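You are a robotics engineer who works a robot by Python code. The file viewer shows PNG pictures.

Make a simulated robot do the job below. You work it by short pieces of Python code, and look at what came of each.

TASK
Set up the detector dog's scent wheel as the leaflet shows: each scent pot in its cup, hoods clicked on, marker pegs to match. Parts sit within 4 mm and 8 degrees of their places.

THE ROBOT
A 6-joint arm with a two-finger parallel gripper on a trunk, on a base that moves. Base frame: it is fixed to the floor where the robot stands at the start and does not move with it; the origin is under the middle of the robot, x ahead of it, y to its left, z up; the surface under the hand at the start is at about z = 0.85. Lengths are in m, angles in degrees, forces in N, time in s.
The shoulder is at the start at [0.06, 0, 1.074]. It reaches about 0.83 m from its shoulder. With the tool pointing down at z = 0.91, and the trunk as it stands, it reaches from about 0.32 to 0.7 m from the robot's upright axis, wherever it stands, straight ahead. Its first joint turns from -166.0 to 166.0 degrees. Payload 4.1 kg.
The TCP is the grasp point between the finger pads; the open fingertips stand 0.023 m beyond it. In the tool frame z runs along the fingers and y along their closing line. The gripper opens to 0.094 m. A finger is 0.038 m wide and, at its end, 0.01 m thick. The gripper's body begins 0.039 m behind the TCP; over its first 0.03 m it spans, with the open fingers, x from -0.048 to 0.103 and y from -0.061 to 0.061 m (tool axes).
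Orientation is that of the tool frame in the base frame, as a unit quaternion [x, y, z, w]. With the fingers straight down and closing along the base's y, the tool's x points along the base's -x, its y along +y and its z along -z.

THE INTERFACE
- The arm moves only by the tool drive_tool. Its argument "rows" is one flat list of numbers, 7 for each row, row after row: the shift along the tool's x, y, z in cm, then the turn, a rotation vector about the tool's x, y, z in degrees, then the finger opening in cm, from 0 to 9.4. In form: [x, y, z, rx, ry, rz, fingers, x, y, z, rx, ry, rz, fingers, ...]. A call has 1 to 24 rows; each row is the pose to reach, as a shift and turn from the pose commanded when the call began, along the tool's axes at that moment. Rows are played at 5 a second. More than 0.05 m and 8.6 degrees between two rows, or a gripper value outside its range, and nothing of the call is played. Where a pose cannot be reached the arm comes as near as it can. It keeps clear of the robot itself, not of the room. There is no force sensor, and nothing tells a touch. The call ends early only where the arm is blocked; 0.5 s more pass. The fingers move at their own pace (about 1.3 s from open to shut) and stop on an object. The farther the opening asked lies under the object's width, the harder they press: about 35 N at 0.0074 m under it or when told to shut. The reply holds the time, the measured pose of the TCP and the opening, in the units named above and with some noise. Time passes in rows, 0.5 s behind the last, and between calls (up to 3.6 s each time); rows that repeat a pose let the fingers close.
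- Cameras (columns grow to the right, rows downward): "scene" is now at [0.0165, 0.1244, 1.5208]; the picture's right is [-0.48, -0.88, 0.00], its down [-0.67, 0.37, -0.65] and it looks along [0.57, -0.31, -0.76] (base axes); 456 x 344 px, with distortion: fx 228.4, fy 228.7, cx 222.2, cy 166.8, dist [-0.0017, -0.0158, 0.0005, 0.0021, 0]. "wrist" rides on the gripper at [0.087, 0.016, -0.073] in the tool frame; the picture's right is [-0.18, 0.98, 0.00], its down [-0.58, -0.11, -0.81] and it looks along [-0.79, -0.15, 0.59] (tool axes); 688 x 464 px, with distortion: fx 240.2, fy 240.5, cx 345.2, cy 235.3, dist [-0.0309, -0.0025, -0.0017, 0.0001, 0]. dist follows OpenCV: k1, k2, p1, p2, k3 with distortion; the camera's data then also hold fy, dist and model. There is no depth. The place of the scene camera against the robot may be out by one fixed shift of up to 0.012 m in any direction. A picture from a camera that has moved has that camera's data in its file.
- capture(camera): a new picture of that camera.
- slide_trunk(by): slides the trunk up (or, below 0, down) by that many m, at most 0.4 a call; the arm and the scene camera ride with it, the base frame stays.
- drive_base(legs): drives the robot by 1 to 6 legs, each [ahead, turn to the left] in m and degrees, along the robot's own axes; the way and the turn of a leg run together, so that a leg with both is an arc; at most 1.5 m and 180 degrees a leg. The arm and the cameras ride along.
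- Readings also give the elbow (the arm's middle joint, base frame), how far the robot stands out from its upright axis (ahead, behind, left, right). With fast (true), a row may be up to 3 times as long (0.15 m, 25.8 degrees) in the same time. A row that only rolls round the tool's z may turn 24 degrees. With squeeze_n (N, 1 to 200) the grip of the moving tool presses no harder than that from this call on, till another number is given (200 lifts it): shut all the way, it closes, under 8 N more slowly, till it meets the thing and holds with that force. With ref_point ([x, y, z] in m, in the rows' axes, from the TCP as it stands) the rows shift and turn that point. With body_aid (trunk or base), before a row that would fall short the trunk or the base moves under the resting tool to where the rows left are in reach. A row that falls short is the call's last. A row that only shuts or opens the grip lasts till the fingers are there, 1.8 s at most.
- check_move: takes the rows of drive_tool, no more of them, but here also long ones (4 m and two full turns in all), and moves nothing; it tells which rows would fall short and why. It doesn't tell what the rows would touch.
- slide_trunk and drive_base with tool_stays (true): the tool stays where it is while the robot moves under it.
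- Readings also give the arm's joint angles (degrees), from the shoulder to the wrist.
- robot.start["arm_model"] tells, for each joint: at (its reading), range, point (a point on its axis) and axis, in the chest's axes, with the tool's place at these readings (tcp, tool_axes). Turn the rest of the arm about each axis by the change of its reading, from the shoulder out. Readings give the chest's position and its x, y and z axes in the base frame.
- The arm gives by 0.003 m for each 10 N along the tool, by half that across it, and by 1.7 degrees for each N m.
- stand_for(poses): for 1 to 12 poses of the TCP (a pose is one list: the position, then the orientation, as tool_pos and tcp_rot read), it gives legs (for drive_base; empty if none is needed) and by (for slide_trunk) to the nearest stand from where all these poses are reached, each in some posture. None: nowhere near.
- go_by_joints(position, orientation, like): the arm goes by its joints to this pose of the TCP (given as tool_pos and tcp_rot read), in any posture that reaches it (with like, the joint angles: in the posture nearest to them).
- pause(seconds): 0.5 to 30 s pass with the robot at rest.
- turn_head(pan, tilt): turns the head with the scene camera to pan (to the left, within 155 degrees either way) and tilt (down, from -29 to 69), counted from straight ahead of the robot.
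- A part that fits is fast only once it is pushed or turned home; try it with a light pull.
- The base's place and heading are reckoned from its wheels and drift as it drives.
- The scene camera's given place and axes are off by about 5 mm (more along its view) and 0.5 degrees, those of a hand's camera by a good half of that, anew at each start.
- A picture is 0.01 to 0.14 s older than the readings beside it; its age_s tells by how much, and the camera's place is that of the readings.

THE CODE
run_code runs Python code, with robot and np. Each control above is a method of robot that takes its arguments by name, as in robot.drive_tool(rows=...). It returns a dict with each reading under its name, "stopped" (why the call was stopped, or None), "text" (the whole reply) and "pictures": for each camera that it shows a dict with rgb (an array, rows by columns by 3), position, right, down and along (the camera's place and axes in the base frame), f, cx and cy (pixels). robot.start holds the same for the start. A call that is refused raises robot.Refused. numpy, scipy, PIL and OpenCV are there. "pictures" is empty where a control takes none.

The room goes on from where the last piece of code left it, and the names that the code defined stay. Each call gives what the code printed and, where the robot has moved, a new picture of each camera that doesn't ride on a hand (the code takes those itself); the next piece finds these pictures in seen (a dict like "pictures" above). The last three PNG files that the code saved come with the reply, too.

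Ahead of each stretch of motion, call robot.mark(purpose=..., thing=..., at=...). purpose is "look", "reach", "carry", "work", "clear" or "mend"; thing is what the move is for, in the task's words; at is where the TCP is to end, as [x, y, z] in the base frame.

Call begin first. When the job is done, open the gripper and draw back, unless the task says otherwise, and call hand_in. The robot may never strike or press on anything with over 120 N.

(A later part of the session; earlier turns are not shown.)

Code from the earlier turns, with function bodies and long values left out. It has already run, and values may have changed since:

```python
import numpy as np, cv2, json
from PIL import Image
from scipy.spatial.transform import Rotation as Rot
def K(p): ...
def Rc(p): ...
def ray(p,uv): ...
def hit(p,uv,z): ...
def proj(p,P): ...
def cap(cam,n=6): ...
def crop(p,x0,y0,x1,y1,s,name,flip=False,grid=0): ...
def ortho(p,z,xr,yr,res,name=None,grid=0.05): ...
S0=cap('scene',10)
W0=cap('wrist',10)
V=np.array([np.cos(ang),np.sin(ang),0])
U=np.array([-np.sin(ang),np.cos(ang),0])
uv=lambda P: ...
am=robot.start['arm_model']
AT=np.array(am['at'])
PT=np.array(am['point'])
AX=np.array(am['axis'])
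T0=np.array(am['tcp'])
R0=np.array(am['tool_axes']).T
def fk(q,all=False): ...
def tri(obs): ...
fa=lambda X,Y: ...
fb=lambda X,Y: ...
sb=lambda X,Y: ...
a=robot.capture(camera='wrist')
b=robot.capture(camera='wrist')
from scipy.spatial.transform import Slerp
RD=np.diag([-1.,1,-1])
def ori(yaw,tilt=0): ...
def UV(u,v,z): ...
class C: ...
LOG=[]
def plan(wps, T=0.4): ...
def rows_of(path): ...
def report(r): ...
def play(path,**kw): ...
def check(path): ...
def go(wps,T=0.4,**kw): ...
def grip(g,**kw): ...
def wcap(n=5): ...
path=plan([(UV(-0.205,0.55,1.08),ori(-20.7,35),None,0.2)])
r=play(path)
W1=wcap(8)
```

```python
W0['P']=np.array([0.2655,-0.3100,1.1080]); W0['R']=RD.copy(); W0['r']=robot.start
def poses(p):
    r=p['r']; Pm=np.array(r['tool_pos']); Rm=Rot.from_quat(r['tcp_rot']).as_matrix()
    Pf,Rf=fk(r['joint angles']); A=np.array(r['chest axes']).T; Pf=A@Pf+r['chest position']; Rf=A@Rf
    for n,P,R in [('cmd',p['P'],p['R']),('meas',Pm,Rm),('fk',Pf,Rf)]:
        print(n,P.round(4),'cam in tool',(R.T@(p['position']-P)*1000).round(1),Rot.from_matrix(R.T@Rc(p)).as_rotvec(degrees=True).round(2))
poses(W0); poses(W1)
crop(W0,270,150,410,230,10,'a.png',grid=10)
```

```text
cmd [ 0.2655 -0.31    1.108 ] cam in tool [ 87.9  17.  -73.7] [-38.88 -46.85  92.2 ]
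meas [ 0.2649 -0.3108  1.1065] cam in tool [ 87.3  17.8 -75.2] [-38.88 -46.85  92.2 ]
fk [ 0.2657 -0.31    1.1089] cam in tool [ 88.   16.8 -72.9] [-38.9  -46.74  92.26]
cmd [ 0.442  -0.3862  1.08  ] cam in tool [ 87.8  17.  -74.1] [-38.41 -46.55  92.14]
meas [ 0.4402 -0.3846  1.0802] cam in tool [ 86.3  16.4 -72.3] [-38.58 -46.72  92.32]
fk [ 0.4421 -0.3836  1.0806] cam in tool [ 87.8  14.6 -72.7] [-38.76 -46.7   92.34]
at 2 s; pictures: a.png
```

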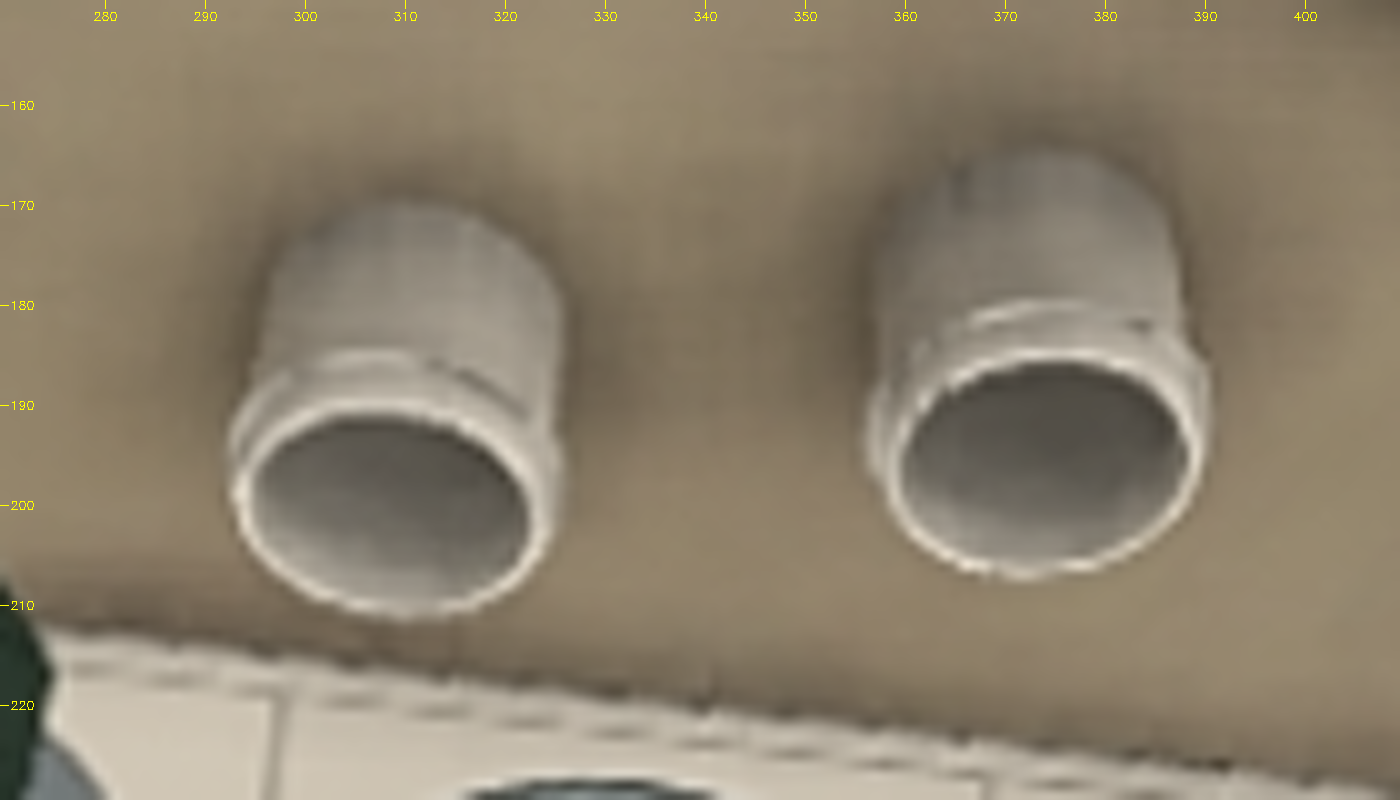

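```python
from scipy.ndimage import map_coordinates, gaussian_filter
from scipy.optimize import least_squares
RM=RD.T@Rc(W0); PM=np.array([0.0877,0.0168,-0.0737])   # given mount in tool axes
def toolpose(p):
    R=Rc(p)@RM.T; u_,_,vt=np.linalg.svd(R); R=u_@vt
    return p['position']-R@PM,R
cC=hit(W0,[308.6,200.3],0.892); cB=hit(W0,[373.8,195.8],0.892); print(cC,cB,uv(cC))
path=plan([(cC+[0,0,0.048],ori(-30),8.0,0.18)])
print(len(path),check(path))
robot.mark(purpose='reach',thing='cup',at=cC.tolist())
r=play(path)
W2=wcap(8); print(toolpose(W2))
crop(W2,0,0,688,300,2,'a.png',flip=True)
crop(W2,260,80,460,260,6,'b.png',grid=20)
```

```text
[ 0.45654113 -0.40859888  0.892     ] [ 0.46618676 -0.29830633  0.892     ] [-0.221  0.571  0.892]
7 every row is in reach
t 4.0 stop None cmd [ 0.4565 -0.4086  0.94  ] err mm [-1.2  0.6 -1.7] rot [-0.19  0.17 -0.02] open 0.0802 q [45.7, 48.8, 0.0, 71.0, -0.3, 60.2, -15.5] chest [0.0001, 0.0005, 1.0747]
(array([ 0.45699988, -0.40880112,  0.93716074]), array([[-8.64942028e-01,  5.01862561e-01, -3.04266900e-03],
       [ 5.01863248e-01,  8.64946781e-01,  5.88742979e-04],
       [ 2.92721481e-03, -1.01777520e-03, -9.99995198e-01]]))
at 4 s; pictures: scene, a.png, b.png
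```

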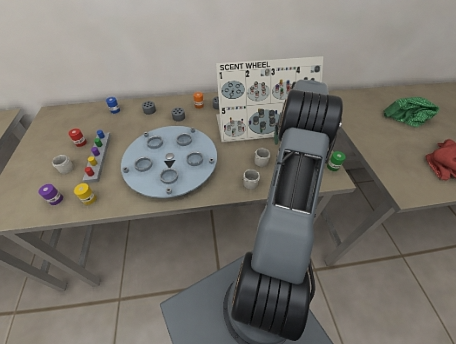

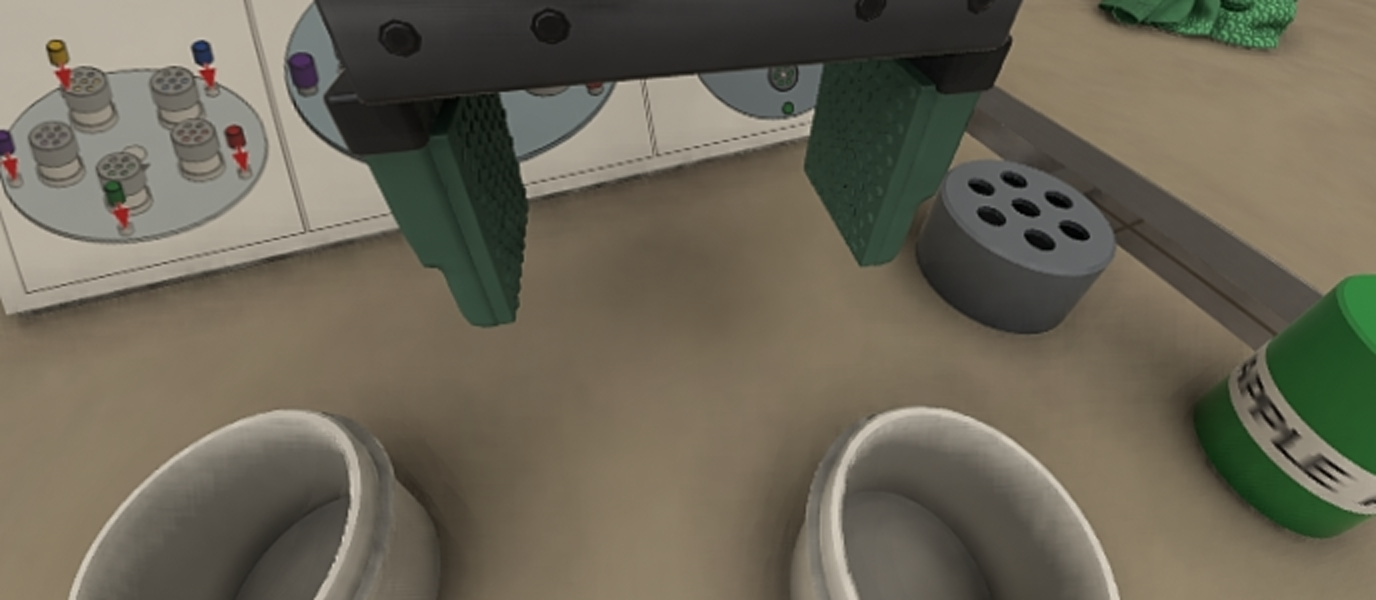

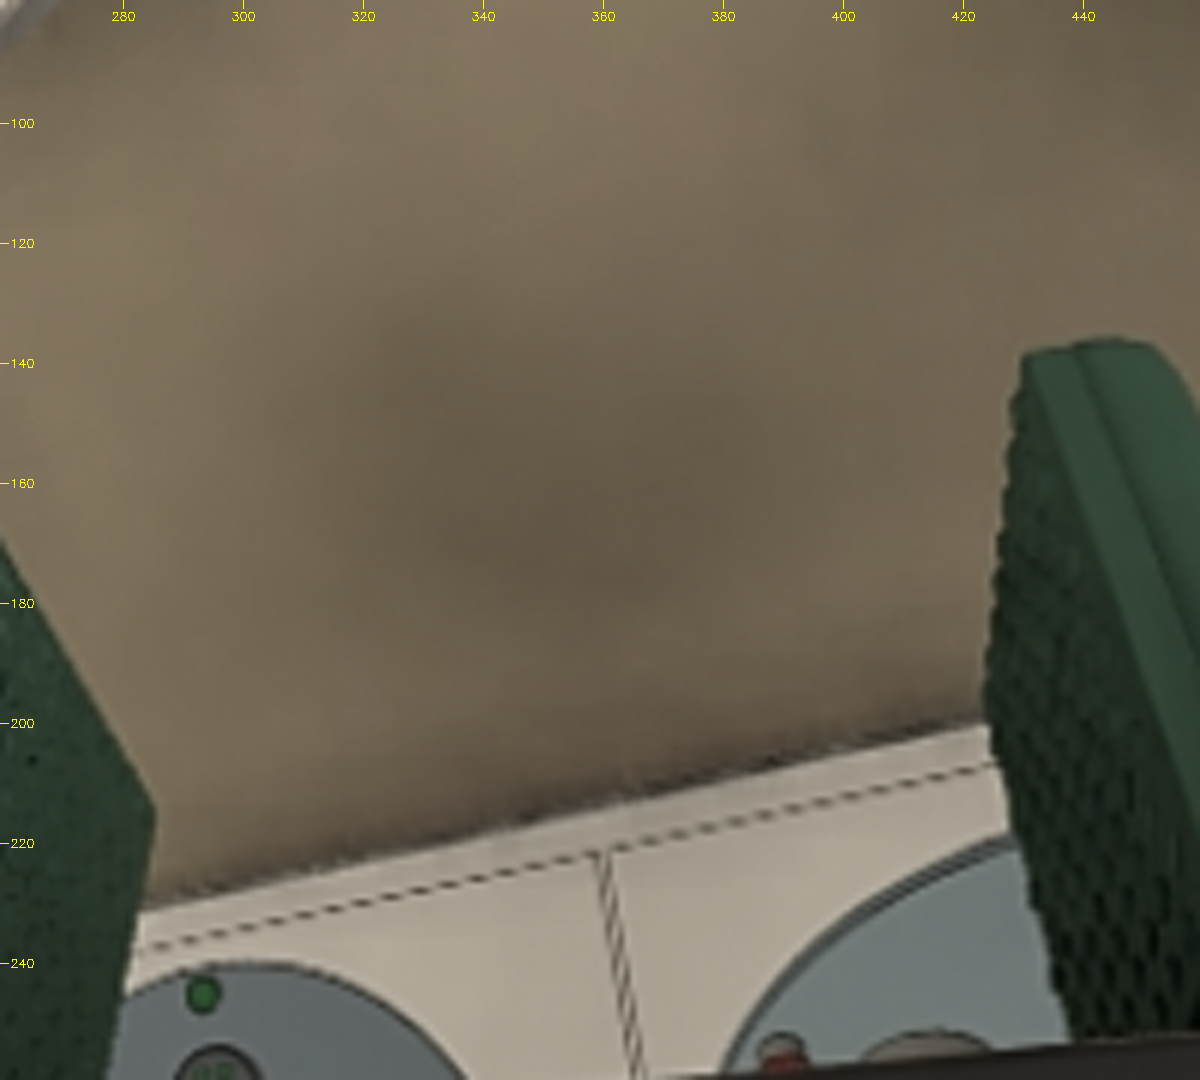

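```python
ortho(W2,0.892,(0.25,0.65),(-0.65,-0.15),0.0005,'a.png')
ortho(W0,0.892,(0.25,0.65),(-0.65,-0.15),0.0005,'b.png')
print({k:v for k,v in W2.items() if k not in('rgb','r')})
r=robot.capture(camera='wrist'); Image.fromarray(r['pictures']['wrist']['rgb']).save('c.png')
```

```text
{'position': array([ 0.3898, -0.3503,  1.0111]), 'right': array([ 0.6515,  0.7587, -0.0023]), 'down': array([ 0.4505, -0.3845,  0.8057]), 'along': array([ 0.6103, -0.526 , -0.5923]), 'f': 240.2, 'cx': 345.2, 'cy': 235.3, 'fy': 240.5, 'dist': array([-0.0309, -0.0025, -0.0017,  0.0001,  0.    ]), 'model': 'radial', 'age_s': 0.05, 'P': array([ 0.45654113, -0.40859888,  0.94      ]), 'R': array([[-8.66025404e-01,  5.00000000e-01, -1.62053363e-16],
       [ 5.00000000e-01,  8.66025404e-01,  7.21567541e-17],
       [ 1.76420706e-16, -1.85370995e-17, -1.00000000e+00]])}
at 4 s; pictures: a.png, b.png, c.png
```

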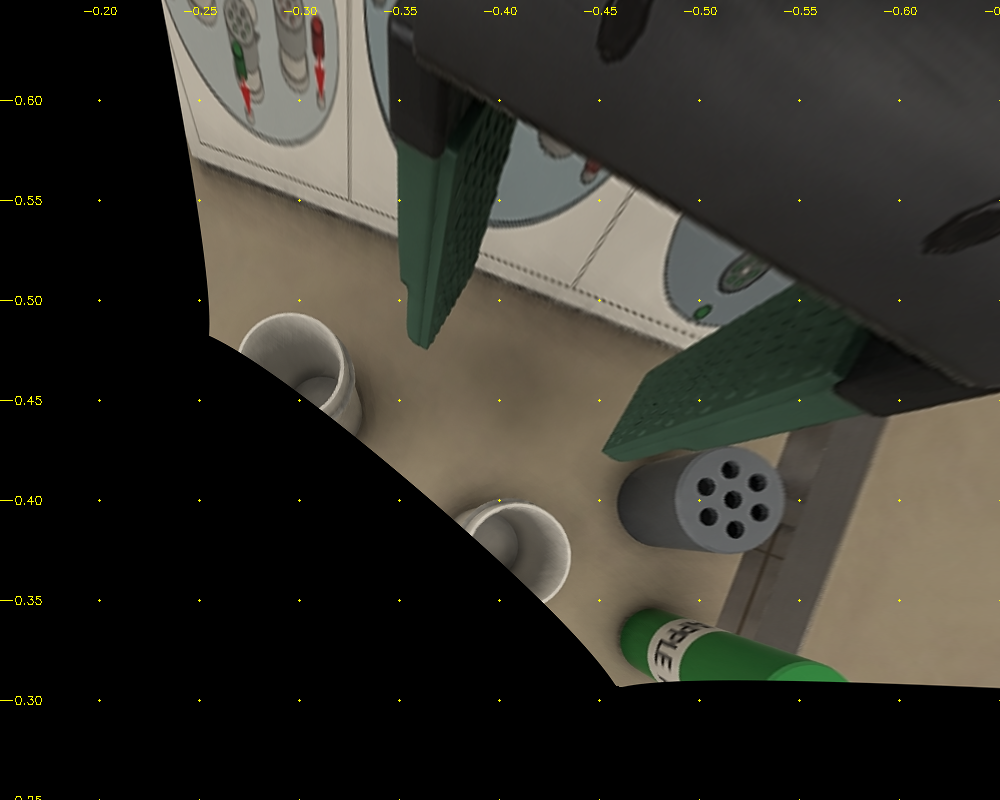

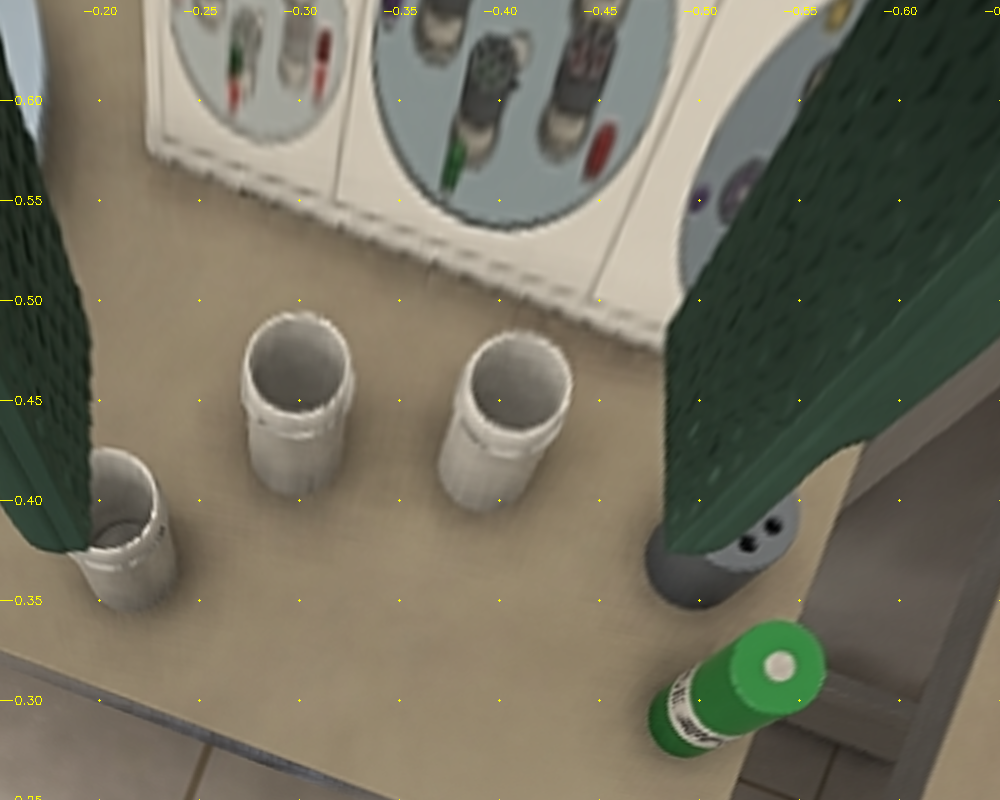

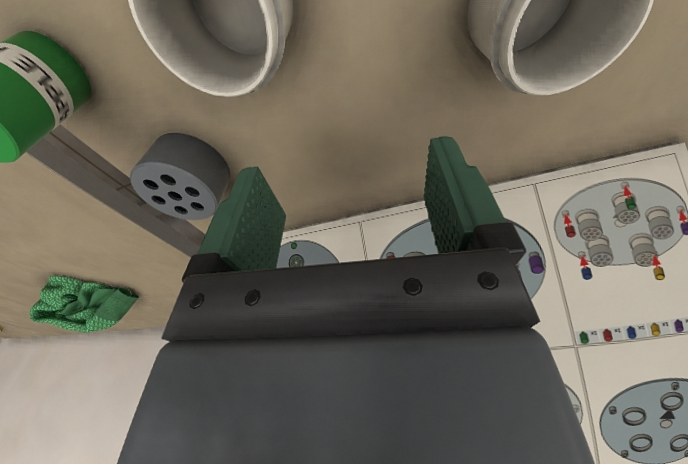

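```python
def gray(p):
    if 'g' not in p: p['g']=p['rgb'].astype(float)
    return p['g']
def circ(c,r,a,ax=None):
    a=np.asarray(a); e1,e2=(np.array([1.,0,0]),np.array([0,1.,0])) if ax is None else ax
    return np.array(c)+r*(np.cos(a)[:,None]*e1+np.sin(a)[:,None]*e2)
def edgepts(p,c,r,w=3,mode='any',arc=(0,360),n=72,thr=3,mask=None):
    # arc is counted from the direction toward the camera; mode: 'out' darker outside, 'in' darker inside, 'ridge', 'any'
    d=p['position']-np.array(c); a0=np.arctan2(d[1],d[0])
    arcs=[arc] if np.ndim(arc)==1 else arc
    a=np.concatenate([a0+np.radians(np.arange(x,y,360/n)) for x,y in arcs])
    q=proj(p,circ(c,r,a)); t=proj(p,circ(c,r,a+.01))-q; o=proj(p,circ(c,r*1.02,a))-q
    nn=np.c_[t[:,1],-t[:,0]]; nn/=np.linalg.norm(nn,axis=1)[:,None]+1e-12; nn*=np.sign((nn*o).sum(1))[:,None]
    s=np.arange(-w-1,w+1.01,.1); G=gray(p); H,Wd=G.shape[:2]; out=[]
    for qi,ni in zip(q,nn):
        X=qi[0]+s*ni[0]; Y=qi[1]+s*ni[1]
        if X.min()<1 or Y.min()<1 or X.max()>Wd-2 or Y.max()>H-2: continue
        if mask is not None and mask[Y.round().astype(int),X.round().astype(int)].any(): continue
        pr=np.array([np.mean([map_coordinates(G[...,k],[Y+j*ni[0],X-j*ni[1]],order=1) for j in(-.7,0,.7)],0) for k in range(3)])
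        pr=gaussian_filter(pr,(0,5),mode='nearest'); dg=np.gradient(pr,s,axis=1)
        f={'any':np.linalg.norm(dg,axis=0)/1.7,'out':-dg.mean(0),'in':dg.mean(0),'ridge':-np.gradient(dg.mean(0),s)}[mode][10:-10]
        k=f.argmax()
        if f[k]<thr or k==0 or k==len(f)-1: continue
        out.append(qi+s[10+k]*ni)
    return np.array(out).reshape(-1,2)
def cres(p,pts,c,r):
    P=hit(p,pts,c[2]); d=P[:,:2]-c[:2]; a=np.arctan2(d[:,1],d[:,0])
    q=proj(p,circ(c,r,a)); t=proj(p,circ(c,r,a+.002))-q; nn=np.c_[t[:,1],-t[:,0]]; nn/=np.linalg.norm(nn,axis=1)[:,None]+1e-12
    return ((pts-q)*nn).sum(1)
def fitc(ps,c,r,free='xy',ws=(4,2,1.5),pr=True,**kw):
    if isinstance(ps,dict): ps=[ps]
    x=np.r_[c,r].astype(float); idx=['xyzr'.index(k) for k in free]
    for w in ws:
        E=[edgepts(p,x[:3],x[3],w,**kw) for p in ps]
        def f(v):
            y=x.copy(); y[idx]=v/1000
            return np.concatenate([cres(p,e,y[:3],y[3]) for p,e in zip(ps,E) if len(e)])
        s=least_squares(f,x[idx]*1000,loss='cauchy',f_scale=.4); x[idx]=s.x/1000
    if pr: print('fit',(x*1000).round(1),'n',[len(e) for e in E],'mad px',np.median(abs(s.fun)).round(2))
    return x[:3],x[3],E
def overlay(p,cs,name,s=5,pad=15,pts=None,box=None):
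    a=np.linspace(0,2*np.pi,120); Q=[proj(p,circ(c[0],c[1],a,c[2] if len(c)>2 else None)) for c in cs]; A=np.concatenate(Q); H,Wd=p['rgb'].shape[:2]
    x0,y0,x1,y1=box or (int(max(0,A[:,0].min()-pad)),int(max(0,A[:,1].min()-pad)),int(min(Wd,A[:,0].max()+pad)),int(min(H,A[:,1].max()+pad)))
    s=min(s,1400/(x1-x0),1100/(y1-y0))
    im=cv2.resize(p['rgb'][y0:y1,x0:x1],None,fx=s,fy=s,interpolation=cv2.INTER_CUBIC)
    for q in Q:
        for u in ((q-[x0,y0]+.5)*s-.5)[::2]:
            if abs(u).max()<5000: cv2.circle(im,(int(round(u[0])),int(round(u[1]))),1,(255,0,255),-1)
    if pts is not None:
        for u in (pts-[x0,y0]+.5)*s-.5: cv2.circle(im,(int(round(u[0])),int(round(u[1]))),1,(0,255,255),-1)
    Image.fromarray(np.ascontiguousarray(im[::-1,::-1])).save(name)
c,r_,E=fitc([W0,W2],cB,0.0255,'xyzr',mode='ridge')
cB=c
c2,r2,E2=fitc(W2,[0.372,-0.409,c[2]],r_,'xy',ws=(8,4,2),mode='ridge')
overlay(W2,[(c,r_),(c2,r_)],'a.png',pts=np.r_[E[1],E2[0]])
print(fitc(W0,cC,r_,'xy',mode='ridge')[0])
```

```text
fit [ 465.1 -298.3  894.5   25.1] n [72, 15] mad px 0.1
Traceback (most recent call last):
  File "code11", line 55, in <module>
    c2,r2,E2=fitc(W2,[0.372,-0.409,c[2]],r_,'xy',ws=(8,4,2),mode='ridge')
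             ~~~~^^^^^^^^^^^^^^^^^^^^^^^^^^^^^^^^^^^^^^^^^^^^^^^^^^^^^^^^
  File "code11", line 39, in fitc
    s=least_squares(f,x[idx]*1000,loss='cauchy',f_scale=.4); x[idx]=s.x/1000
  File "code11", line 38, in f
    return np.concatenate([cres(p,e,y[:3],y[3]) for p,e in zip(ps,E) if len(e)])
           ~~~~~~~~~~~~~~^^^^^^^^^^^^^^^^^^^^^^^^^^^^^^^^^^^^^^^^^^^^^^^^^^^^^^^
ValueError: need at least one array to concatenate
at 4 s; pictures: none, as the robot has not moved
```

```python
c,r_,E=fitc([W0,W2],cB,0.0251,'xyzr',mode='ridge',thr=1)
cB=c
c0=hit(W2,[[135,15],[220,94],[268,30]],c[2]); print(c0)
c2,r2,E2=fitc(W2,[0.372,-0.407,c[2]],r_,'xy',ws=(10,4,2),mode='ridge',thr=1)
overlay(W2,[(c,r_),(c2,r_)],'a.png',pts=np.r_[E[1],E2[0]])
print(fitc(W0,cC,r_,'xy',mode='ridge')[0])
```

```text
fit [ 463.1 -297.5  897.6   25.3] n [72, 43] mad px 0.31
[[ 0.35384289 -0.42131102  0.8976066 ]
 [ 0.38925813 -0.42428919  0.8976066 ]
 [ 0.38989667 -0.38881985  0.8976066 ]]
Traceback (most recent call last):
  File "code12", line 5, in <module>
    c2,r2,E2=fitc(W2,[0.372,-0.407,c[2]],r_,'xy',ws=(10,4,2),mode='ridge',thr=1)
             ~~~~^^^^^^^^^^^^^^^^^^^^^^^^^^^^^^^^^^^^^^^^^^^^^^^^^^^^^^^^^^^^^^^
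  File "code11", line 39, in fitc
    s=least_squares(f,x[idx]*1000,loss='cauchy',f_scale=.4); x[idx]=s.x/1000
  File "code11", line 38, in f
    return np.concatenate([cres(p,e,y[:3],y[3]) for p,e in zip(ps,E) if len(e)])
           ~~~~~~~~~~~~~~^^^^^^^^^^^^^^^^^^^^^^^^^^^^^^^^^^^^^^^^^^^^^^^^^^^^^^^
ValueError: need at least one array to concatenate
at 4 s; pictures: none, as the robot has not moved
```

```python
def fitc(ps,c,r,free='xy',ws=(4,2,1.5),pr=True,**kw):
    if isinstance(ps,dict): ps=[ps]
    x=np.r_[c,r].astype(float); idx=['xyzr'.index(k) for k in free]
    for w in ws:
        E=[edgepts(p,x[:3],x[3],w,**kw) for p in ps]
        def f(v):
            y=x.copy(); y[idx]+=v/1000
            return np.concatenate([cres(p,e,y[:3],y[3]) for p,e in zip(ps,E) if len(e)])
        s=least_squares(f,np.zeros(len(idx))+1e-3,loss='cauchy',f_scale=max(.3,w/5),bounds=(-10,10),diff_step=None); x[idx]+=s.x/1000
    if pr: print('fit',(x*1000).round(1),'n',[len(e) for e in E],'mad px',np.median(abs(s.fun)).round(2))
    return x[:3],x[3],E
c,r_,E=fitc([W0,W2],[0.4651,-0.2983,0.8945],0.024,'xyzr',mode='in',thr=2)
c1,r1,E1=fitc([W0,W2],c,0.026,'xyzr',mode='out',thr=2,arc=(90,270),ws=(2,1.5))
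c2,r2,E2=fitc(W2,[0.373,-0.407,c[2]],r_,'xy',ws=(8,4,2),mode='in',thr=2)
overlay(W2,[(c,r_),(c1,r1),(c2,r_)],'a.png',pts=np.r_[E[1],E2[0]])
```

```text
fit [ 462.9 -297.5  898.2   24. ] n [72, 31] mad px 0.5
fit [ 461.9 -298.2  899.3   25.5] n [36, 26] mad px 0.11
fit [ 372.6 -405.3  898.2   24. ] n [41] mad px 0.17
at 4 s; pictures: a.png
```

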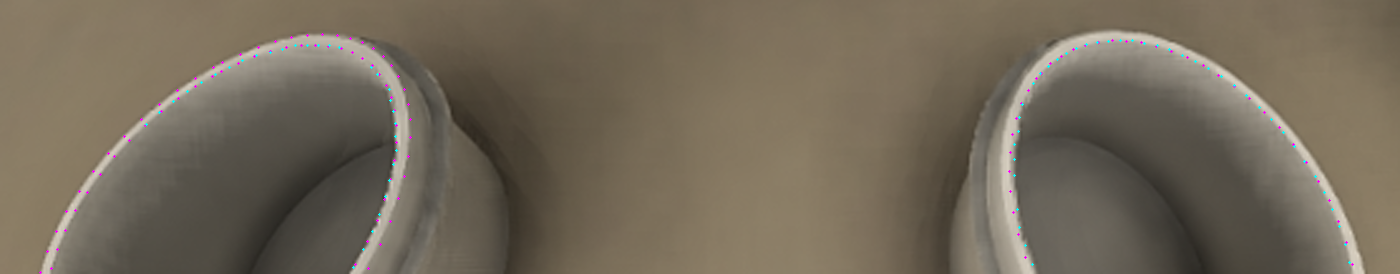

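```python
cC=c2.copy()
robot.mark(purpose='mend',thing='cup, which stands at a new place',at=cC.tolist())
r=go([(cC+[0,0,0.046],ori(-38),7.4,0.15)])
W3=wcap(8); print(toolpose(W3)[0])
c3,r3,E3=fitc(W3,cC,0.0238,'xy',ws=(8,4,2),mode='in',thr=2)
c4,r4,E4=fitc(W3,c3,0.0255,'xyr',ws=(2,2),mode='out',thr=2,arc=(90,270))
crop(W3,0,0,688,300,2,'a.png',flip=True)
overlay(W3,[(c3,r3),(c4,r4)],'b.png',s=7,pad=45)
```

```text
t 5.6 stop None cmd [ 0.3726 -0.4053  0.9442] err mm [-2.2  0.1 -1.2] rot [ 0.    0.36 -0.17] open 0.0741 q [52.4, 38.3, 0.0, 89.1, -0.3, 52.7, -14.1] chest [0.0001, 0.0006, 1.0747]
[ 0.37257995 -0.40579811  0.94269685]
fit [ 374.7 -405.2  898.2   23.8] n [70] mad px 0.24
fit [ 374.4 -404.7  898.2   26. ] n [35] mad px 0.11
at 6 s; pictures: scene, a.png, b.png
```

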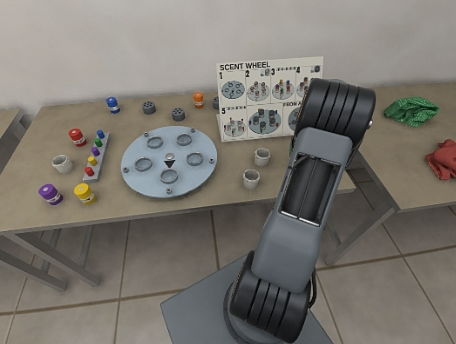

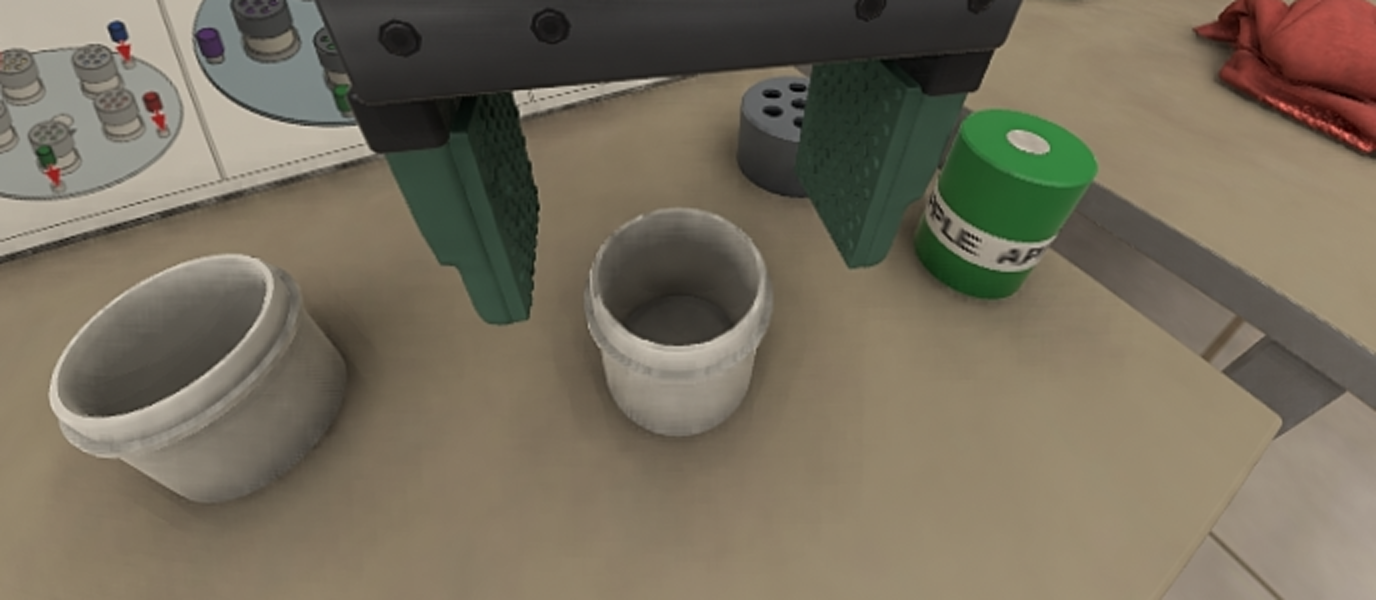

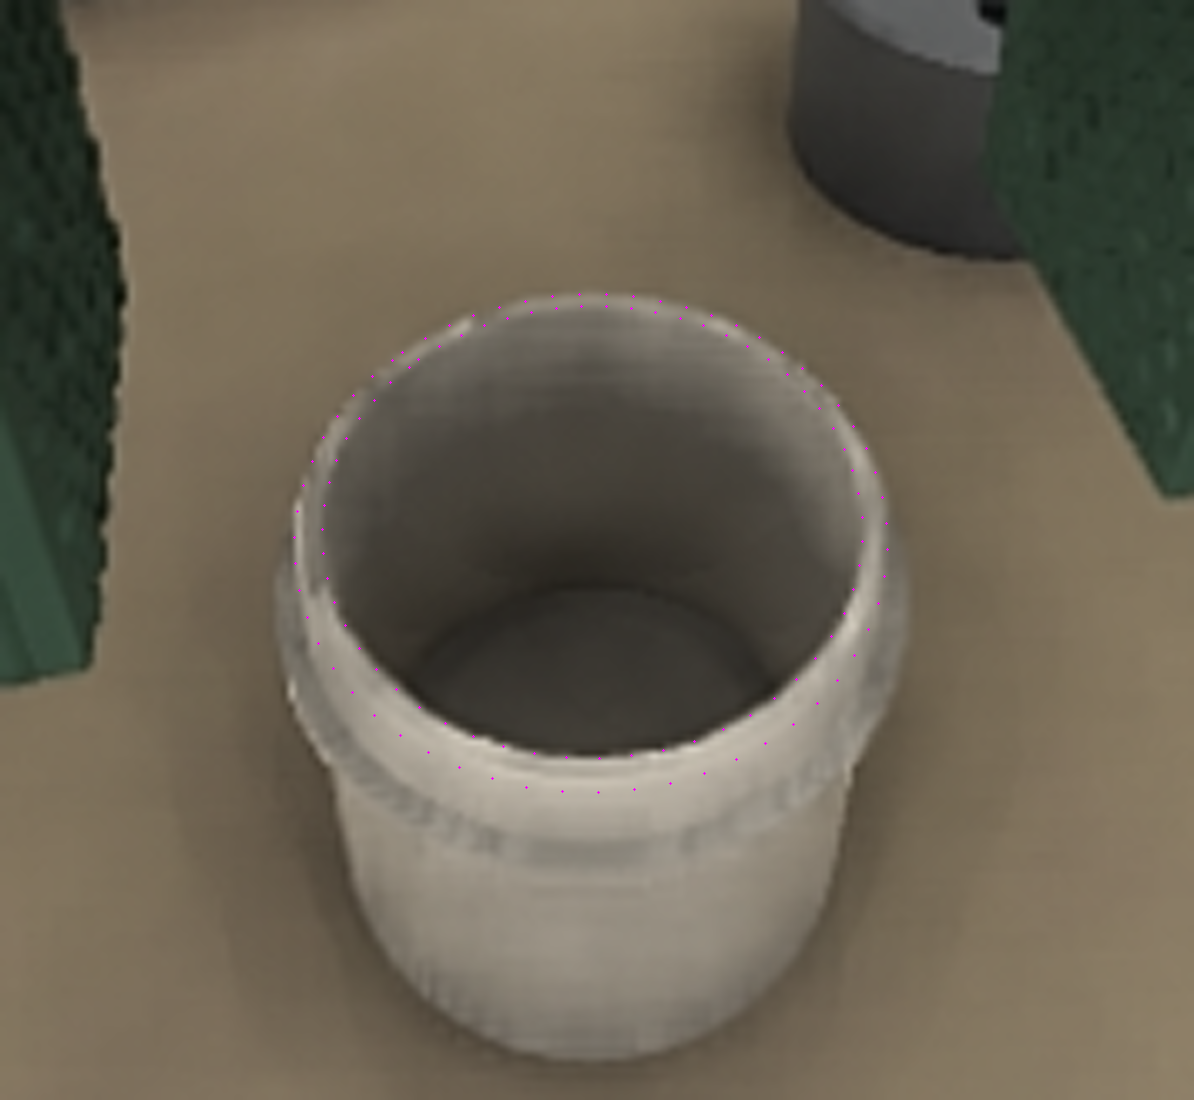

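```python
def planeimg(p,O,e1,e2,w,h,res):
    a,b=np.meshgrid(np.arange(w)*res,np.arange(h)*res)
    q=proj(p,O+a[...,None]*e1+b[...,None]*e2).astype(np.float32)
    return cv2.remap(p['rgb'],q[...,0],q[...,1],cv2.INTER_CUBIC),q
def handmask(p):
    # gripper and green fingers
    m=np.zeros(p['rgb'].shape[:2],np.uint8)
    cv2.fillPoly(m,[np.array([[186,274],[520,246],[545,322],[600,463],[112,463],[158,338]])],1)
    g=p['r']['opening']/2
    for sg in(-1,1):
        for xs,ys,zs in [((-.022,.022),(g-.002,g+.019),(-.045,.026)),((-.024,.024),(g+.002,g+.028),(-.045,-.022))]:
            Pt=np.array([[x,sg*y,z] for x in xs for y in ys for z in zs]); Pp,Rp=toolpose(p)
            cv2.fillConvexPoly(m,cv2.convexHull(proj(p,Pp+Pt@Rp.T).round().astype(np.int32)),1)
    return cv2.dilate(m,np.ones((5,5),np.uint8))>0
for nm,obs in [('br',[(W1,[688-1029/2,300-501/2])]),]: pass
P1,e=tri([(W0,[417.3,229.8]),(W2,[688-8/2-.5,300-314/2-.5])]); print('bl',uv(P1),e)
lean=np.radians(25); e1=-U; e2=-(np.sin(lean)*V+np.cos(lean)*np.array([0,0,1.]))
O=UV(0.04,0.672,0.853)-e2*0.32
ims=[planeimg(p,O,e1,e2,900,660,0.0005)[0] for p in(W0,W1,W2,W3)]
Image.fromarray(np.vstack([np.hstack(ims[:2]),np.hstack(ims[2:])])).resize((1350,990)).save('a.png')
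im=W3['rgb'].copy(); im[handmask(W3)]//=2; Image.fromarray(im).save('b.png')
```

```text
bl [0.026 0.667 0.851] [array([-0. ,  0.5]), array([-0.3, -1.4])]
at 6 s; pictures: a.png, b.png
```

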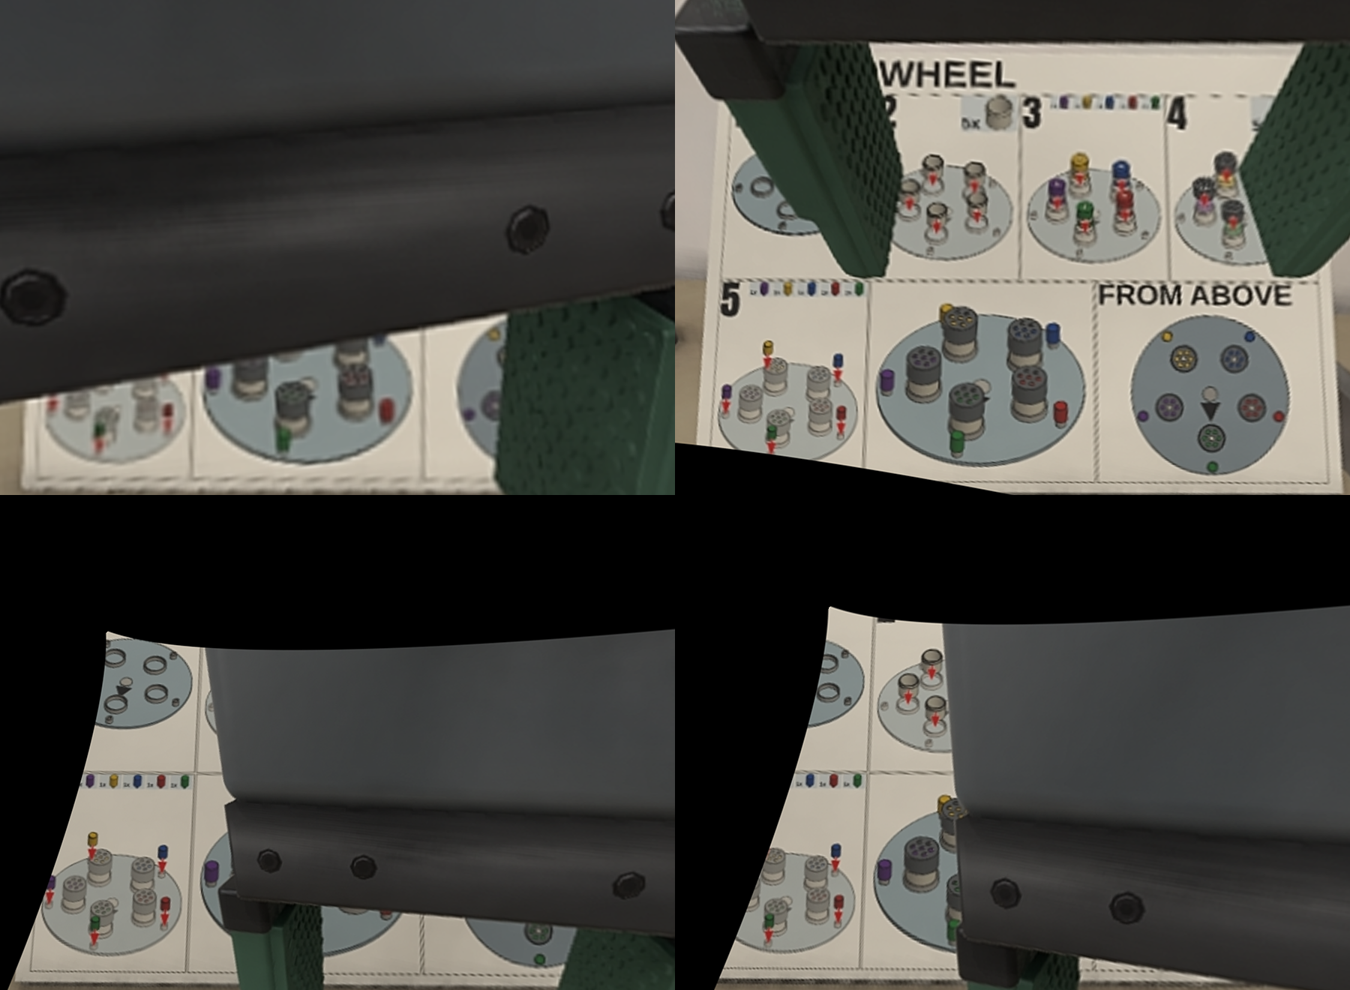

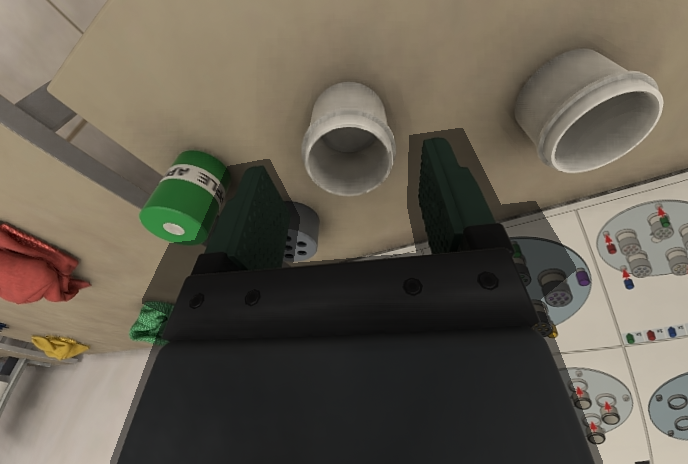

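```python
def fix(p,m):
    # m: shift (mm, tool axes), turn (deg, camera axes)
    q=dict(p); 
    if 'raw' not in q: q['raw']=(p['position'].copy(),Rc(p).copy(),)+toolpose(p)
    pos,R,Pt,Rt=q['raw']; R2=R@Rot.from_rotvec(m[3:6],degrees=True).as_matrix()
    q['position']=pos+Rt@np.array(m[:3])/1000; q['right'],q['down'],q['along']=R2.T
    return q
def hitpl(p,px,O,n):
    d=ray(p,px); return p['position']+d*(((O-p['position'])@n)/(d@n))[:,None]
def lplane(x):
    ln=np.radians(x[1]); yw=np.radians(x[2]); V2=V*np.cos(yw)+U*np.sin(yw); U2=U*np.cos(yw)-V*np.sin(yw)
    e1=-U2; e2=-(np.sin(ln)*V2+np.cos(ln)*np.array([0,0,1.])); O=UV(0.04,x[0]/1000,0.853)-e2*0.32
    return O,e1,e2,np.cross(e1,e2)
Ws=[W0,W1,W2,W3]; MS=[handmask(p) for p in Ws]
m=np.zeros(6); lp=np.array([668,20,0.])
def matchpl(pa,pb,ma,mb,O,e1,e2,w,h,res,srch,hw=16,blur=1.5,q=.02,thr=.9):
    out=[]; I=[]
    for p,mk in((pa,ma),(pb,mb)):
        im,qq=planeimg(p,O,e1,e2,w,h,res); mk=mk.copy(); mk[:2]=1; mk[-2:]=1; mk[:,:2]=1; mk[:,-2:]=1
        ok=cv2.remap((~mk).astype(np.uint8),qq[...,0],qq[...,1],cv2.INTER_NEAREST)
        I.append((cv2.GaussianBlur(im.astype(np.float32),(0,0),blur),ok))
    ok=cv2.erode(I[0][1]&I[1][1],np.ones((2*hw+9,2*hw+9),np.uint8),borderValue=0)
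    ok[:hw+srch+1]=0; ok[-hw-srch-1:]=0; ok[:,:hw+srch+1]=0; ok[:,-hw-srch-1:]=0
    F=cv2.goodFeaturesToTrack(I[0][0].mean(2),150,q,hw,mask=ok,blockSize=9)
    if F is None: return np.zeros((0,2)),np.zeros((0,2))
    for x,y in F.reshape(-1,2).astype(int):
        S=cv2.matchTemplate(I[1][0][y-hw-srch:y+hw+srch+1,x-hw-srch:x+hw+srch+1],I[0][0][y-hw:y+hw+1,x-hw:x+hw+1],cv2.TM_CCOEFF_NORMED)
        j,i=np.unravel_index(S.argmax(),S.shape)
        if S.max()<thr or min(i,j)==0 or max(i,j)==2*srch: continue
        gx=np.array([S[j,i+1]-S[j,i-1],S[j+1,i]-S[j-1,i]])/2; xy=(S[j+1,i+1]+S[j-1,i-1]-S[j+1,i-1]-S[j-1,i+1])/4
        Hh=np.array([[S[j,i+1]+S[j,i-1]-2*S[j,i],xy],[xy,S[j+1,i]+S[j-1,i]-2*S[j,i]]]); d=-np.linalg.solve(Hh,gx)
        if abs(d).max()>1: continue
        out.append((proj(pa,O+res*(x*e1+y*e2)),proj(pb,O+res*((x+i-srch+d[0])*e1+(y+j-srch+d[1])*e2))))
    out=np.array(out).reshape(-1,2,2); return out[:,0],out[:,1]
for it,sr in enumerate([30,10,6]):
    F=[fix(p,m) for p in Ws]; O,e1,e2,n=lplane(lp)
    M=[(i,j)+matchpl(F[i],F[j],MS[i],MS[j],O,e1,e2,900,680,.0005,sr) for i,j in[(1,0),(1,2),(1,3),(2,3),(2,0),(3,0)]]
    def res(x):
        F=[fix(p,x[:6]) for p in Ws]; O,e1,e2,n=lplane(x[6:9]); o=[]
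        for i,j,a,b in M:
            if len(a): o.append((proj(F[j],hitpl(F[i],a,O,n))-b).ravel())
        return np.concatenate(o+[x[:3]/3*.3,x[3:6]/.3*.3])
    s=least_squares(res,np.r_[m,lp],loss='cauchy',f_scale=.3); m=s.x[:6]; lp=s.x[6:]
    print([len(a[2]) for a in M],s.x.round(2),np.median(abs(s.fun)).round(3),(np.sqrt(np.diag(np.linalg.inv(s.jac.T@s.jac)))*.2).round(2))
ML=M
crop(W0,170,110,560,290,3,'a.png',grid=20)
```

```text
[43, 24, 19, 21, 12, 12] [-5.4900e+00  2.5200e+00 -1.0200e+00 -2.0000e-02 -4.9000e-01 -4.2000e-01
  6.7021e+02  3.1670e+01 -2.2800e+00] 0.129 [0.21 0.56 0.15 0.03 0.02 0.02 0.93 0.34 0.37]
[37, 29, 21, 21, 18, 14] [-5.5600e+00  2.3600e+00 -1.0400e+00 -4.0000e-02 -4.8000e-01 -4.1000e-01
  6.7123e+02  3.1160e+01 -2.3000e+00] 0.134 [0.2  0.51 0.14 0.03 0.01 0.02 0.86 0.26 0.31]
[37, 27, 22, 24, 20, 9] [-5.5300e+00  2.4300e+00 -9.6000e-01 -3.0000e-02 -4.7000e-01 -4.0000e-01
  6.7033e+02  3.1270e+01 -1.8200e+00] 0.119 [0.19 0.47 0.14 0.03 0.01 0.02 0.89 0.27 0.31]
at 6 s; pictures: a.png
```

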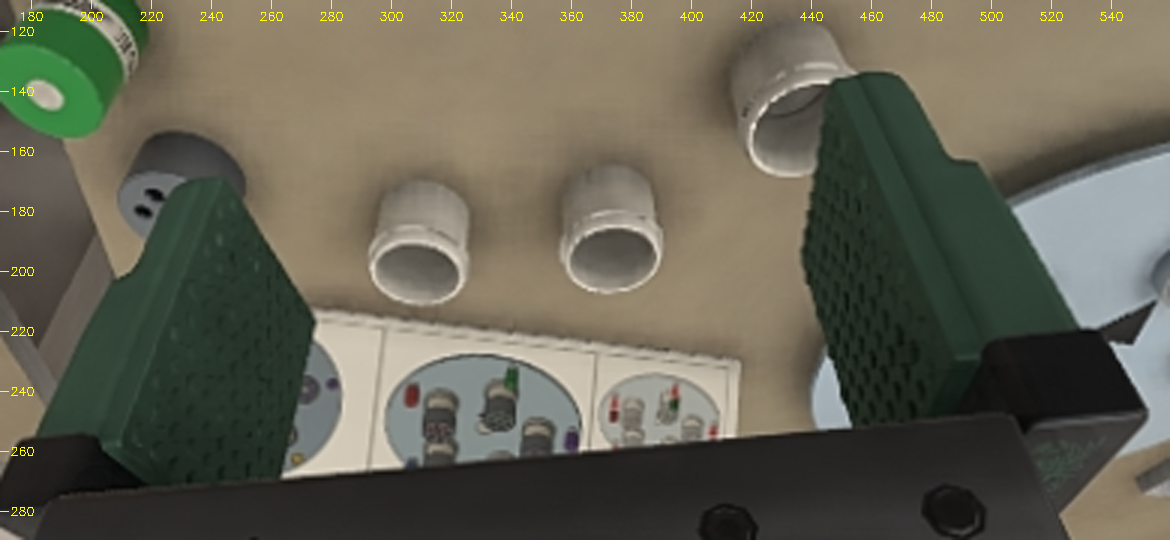

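```python
for mm in (np.zeros(6),m):
    f=fix(W0,mm); Pt,Rt=f['raw'][2:]
    print('m',mm.round(2))
    for px,y in [([245.3,168.3],-.047),([274.8,214.5],-.047),([447.2,137],.047),([437,192.5],.047)]:
        P=hitpl(f,[px],Pt+Rt[:,1]*y,Rt[:,1])[0]; Q=hitpl(f,[px],Pt+Rt[:,2]*.023,Rt[:,2])[0]
        print((Rt.T@(P-Pt)*1000).round(1),(Rt.T@(Q-Pt)*1000).round(1))
    F=[fix(p,mm) for p in Ws]
    for p in (F[0],F[2],F[3]): fitc(p,[0.464,-0.298,0.897],0.0238,'xyr',ws=(8,4,2),mode='in',thr=2)
    fitc([F[0],F[2],F[3]],[0.464,-0.298,0.897],0.0238,'xyzr',ws=(8,4,2),mode='in',thr=2)
    fitc([F[2],F[3]],[0.375,-0.405,0.897],0.0238,'xyzr',ws=(8,4,2),mode='in',thr=2)
```

```text
m [0. 0. 0. 0. 0. 0.]
[ 20.9 -47.   24.6] [ 22. -46.  23.]
[-15.2 -47.   24.7] [-13.4 -45.9  23. ]
[27.6 47.  14. ] [21.4 50.1 23. ]
[-4.6 47.  15.5] [-12.4  49.5  23. ]
fit [ 462.1 -298.3  897.    23.1] n [72] mad px 0.08
fit [ 463.7 -296.9  897.    24.3] n [43] mad px 0.13
fit [ 467.1 -296.1  897.    24.3] n [72] mad px 0.18
fit [ 459.5 -298.3  902.9   23.1] n [70, 24, 72] mad px 0.45
fit [ 373.2 -403.8  901.2   23.3] n [40, 72] mad px 0.26
m [-5.53  2.43 -0.96 -0.03 -0.47 -0.4 ]
[ 14.4 -47.   24.9] [ 15.7 -45.7  23. ]
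[-22.3 -47.   25. ] [-20.2 -45.7  23. ]
[24.9 47.   9.3] [15.6 51.5 23. ]
[-6. 47. 11.] [-18.4  50.9  23. ]
fit [ 467.9 -299.6  897.    23.2] n [72] mad px 0.1
fit [ 469.2 -298.8  897.    24.1] n [43] mad px 0.12
fit [ 471.5 -299.   897.    24. ] n [72] mad px 0.19
fit [ 466.8 -300.4  900.7   23.3] n [72, 42, 72] mad px 0.34
fit [ 378.2 -406.3  901.7   23.3] n [43, 72] mad px 0.22
at 6 s; pictures: none, as the robot has not moved
```

```python
m=np.array([-4.8,0.8,-1.0,-0.03,-0.47,-0.40])
def wcap(n=5):
    p=cap('wrist',n); p['P']=C.P.copy(); p['R']=C.R.copy(); p['r']=C.last; p=fix(p,m); p['Pt'],p['Rt']=p['raw'][2:]
    print('tool-cmd mm',((p['Pt']-C.P)*1000).round(1),'rot',Rot.from_matrix(p['Rt']@C.R.T).as_rotvec(degrees=True).round(2))
    ALL.append(p); return p
ALL=[fix(p,m) for p in Ws]
c,rr,_=fitc(ALL[2:4],[0.377,-0.406,0.901],0.0233,'xyzr',ws=(4,2),mode='in',thr=2)
cb,rb,E=fitc(ALL[3],[c[0],c[1],0.852],0.0255,'zr',ws=(5,2),mode='any',thr=2,arc=(-80,80))
overlay(ALL[3],[(c,rr),(cb,rb)],'a.png',s=7)
tgt=np.array([c[0],c[1],c[2]-0.004])
robot.mark(purpose='reach',thing='cup',at=tgt.tolist())
go([(tgt,None,None,0.09)])
r=grip(0,squeeze_n=20)
W4=wcap(6)
crop(W4,200,100,520,300,4,'b.png',flip=True)
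```

```text
fit [ 376.7 -407.3  901.6   23.3] n [43, 71] mad px 0.2
fit [ 376.7 -407.3  852.6   25.7] n [32] mad px 0.2
t 6.8 stop None cmd [ 0.3767 -0.4073  0.8976] err mm [ 1.  -0.1 -0.2] rot [ 0.    0.36 -0.17] open 0.0741 q [52.0, 43.9, 0.0, 88.2, -0.4, 48.1, -13.7] chest [0.0001, 0.0005, 1.0747]
t 8.4 stop None cmd [ 0.3767 -0.4073  0.8976] err mm [ 1.1 -0.2 -0.1] rot [ 0.    0.36 -0.17] open 0.056 q [52.0, 43.9, 0.0, 88.1, -0.3, 48.1, -13.7] chest [0.0001, 0.0006, 1.0747]
tool-cmd mm [ 0.5 -0.7 -0.5] rot [ 0.06  0.24 -0.15]
at 8 s; pictures: scene, a.png, b.png
```

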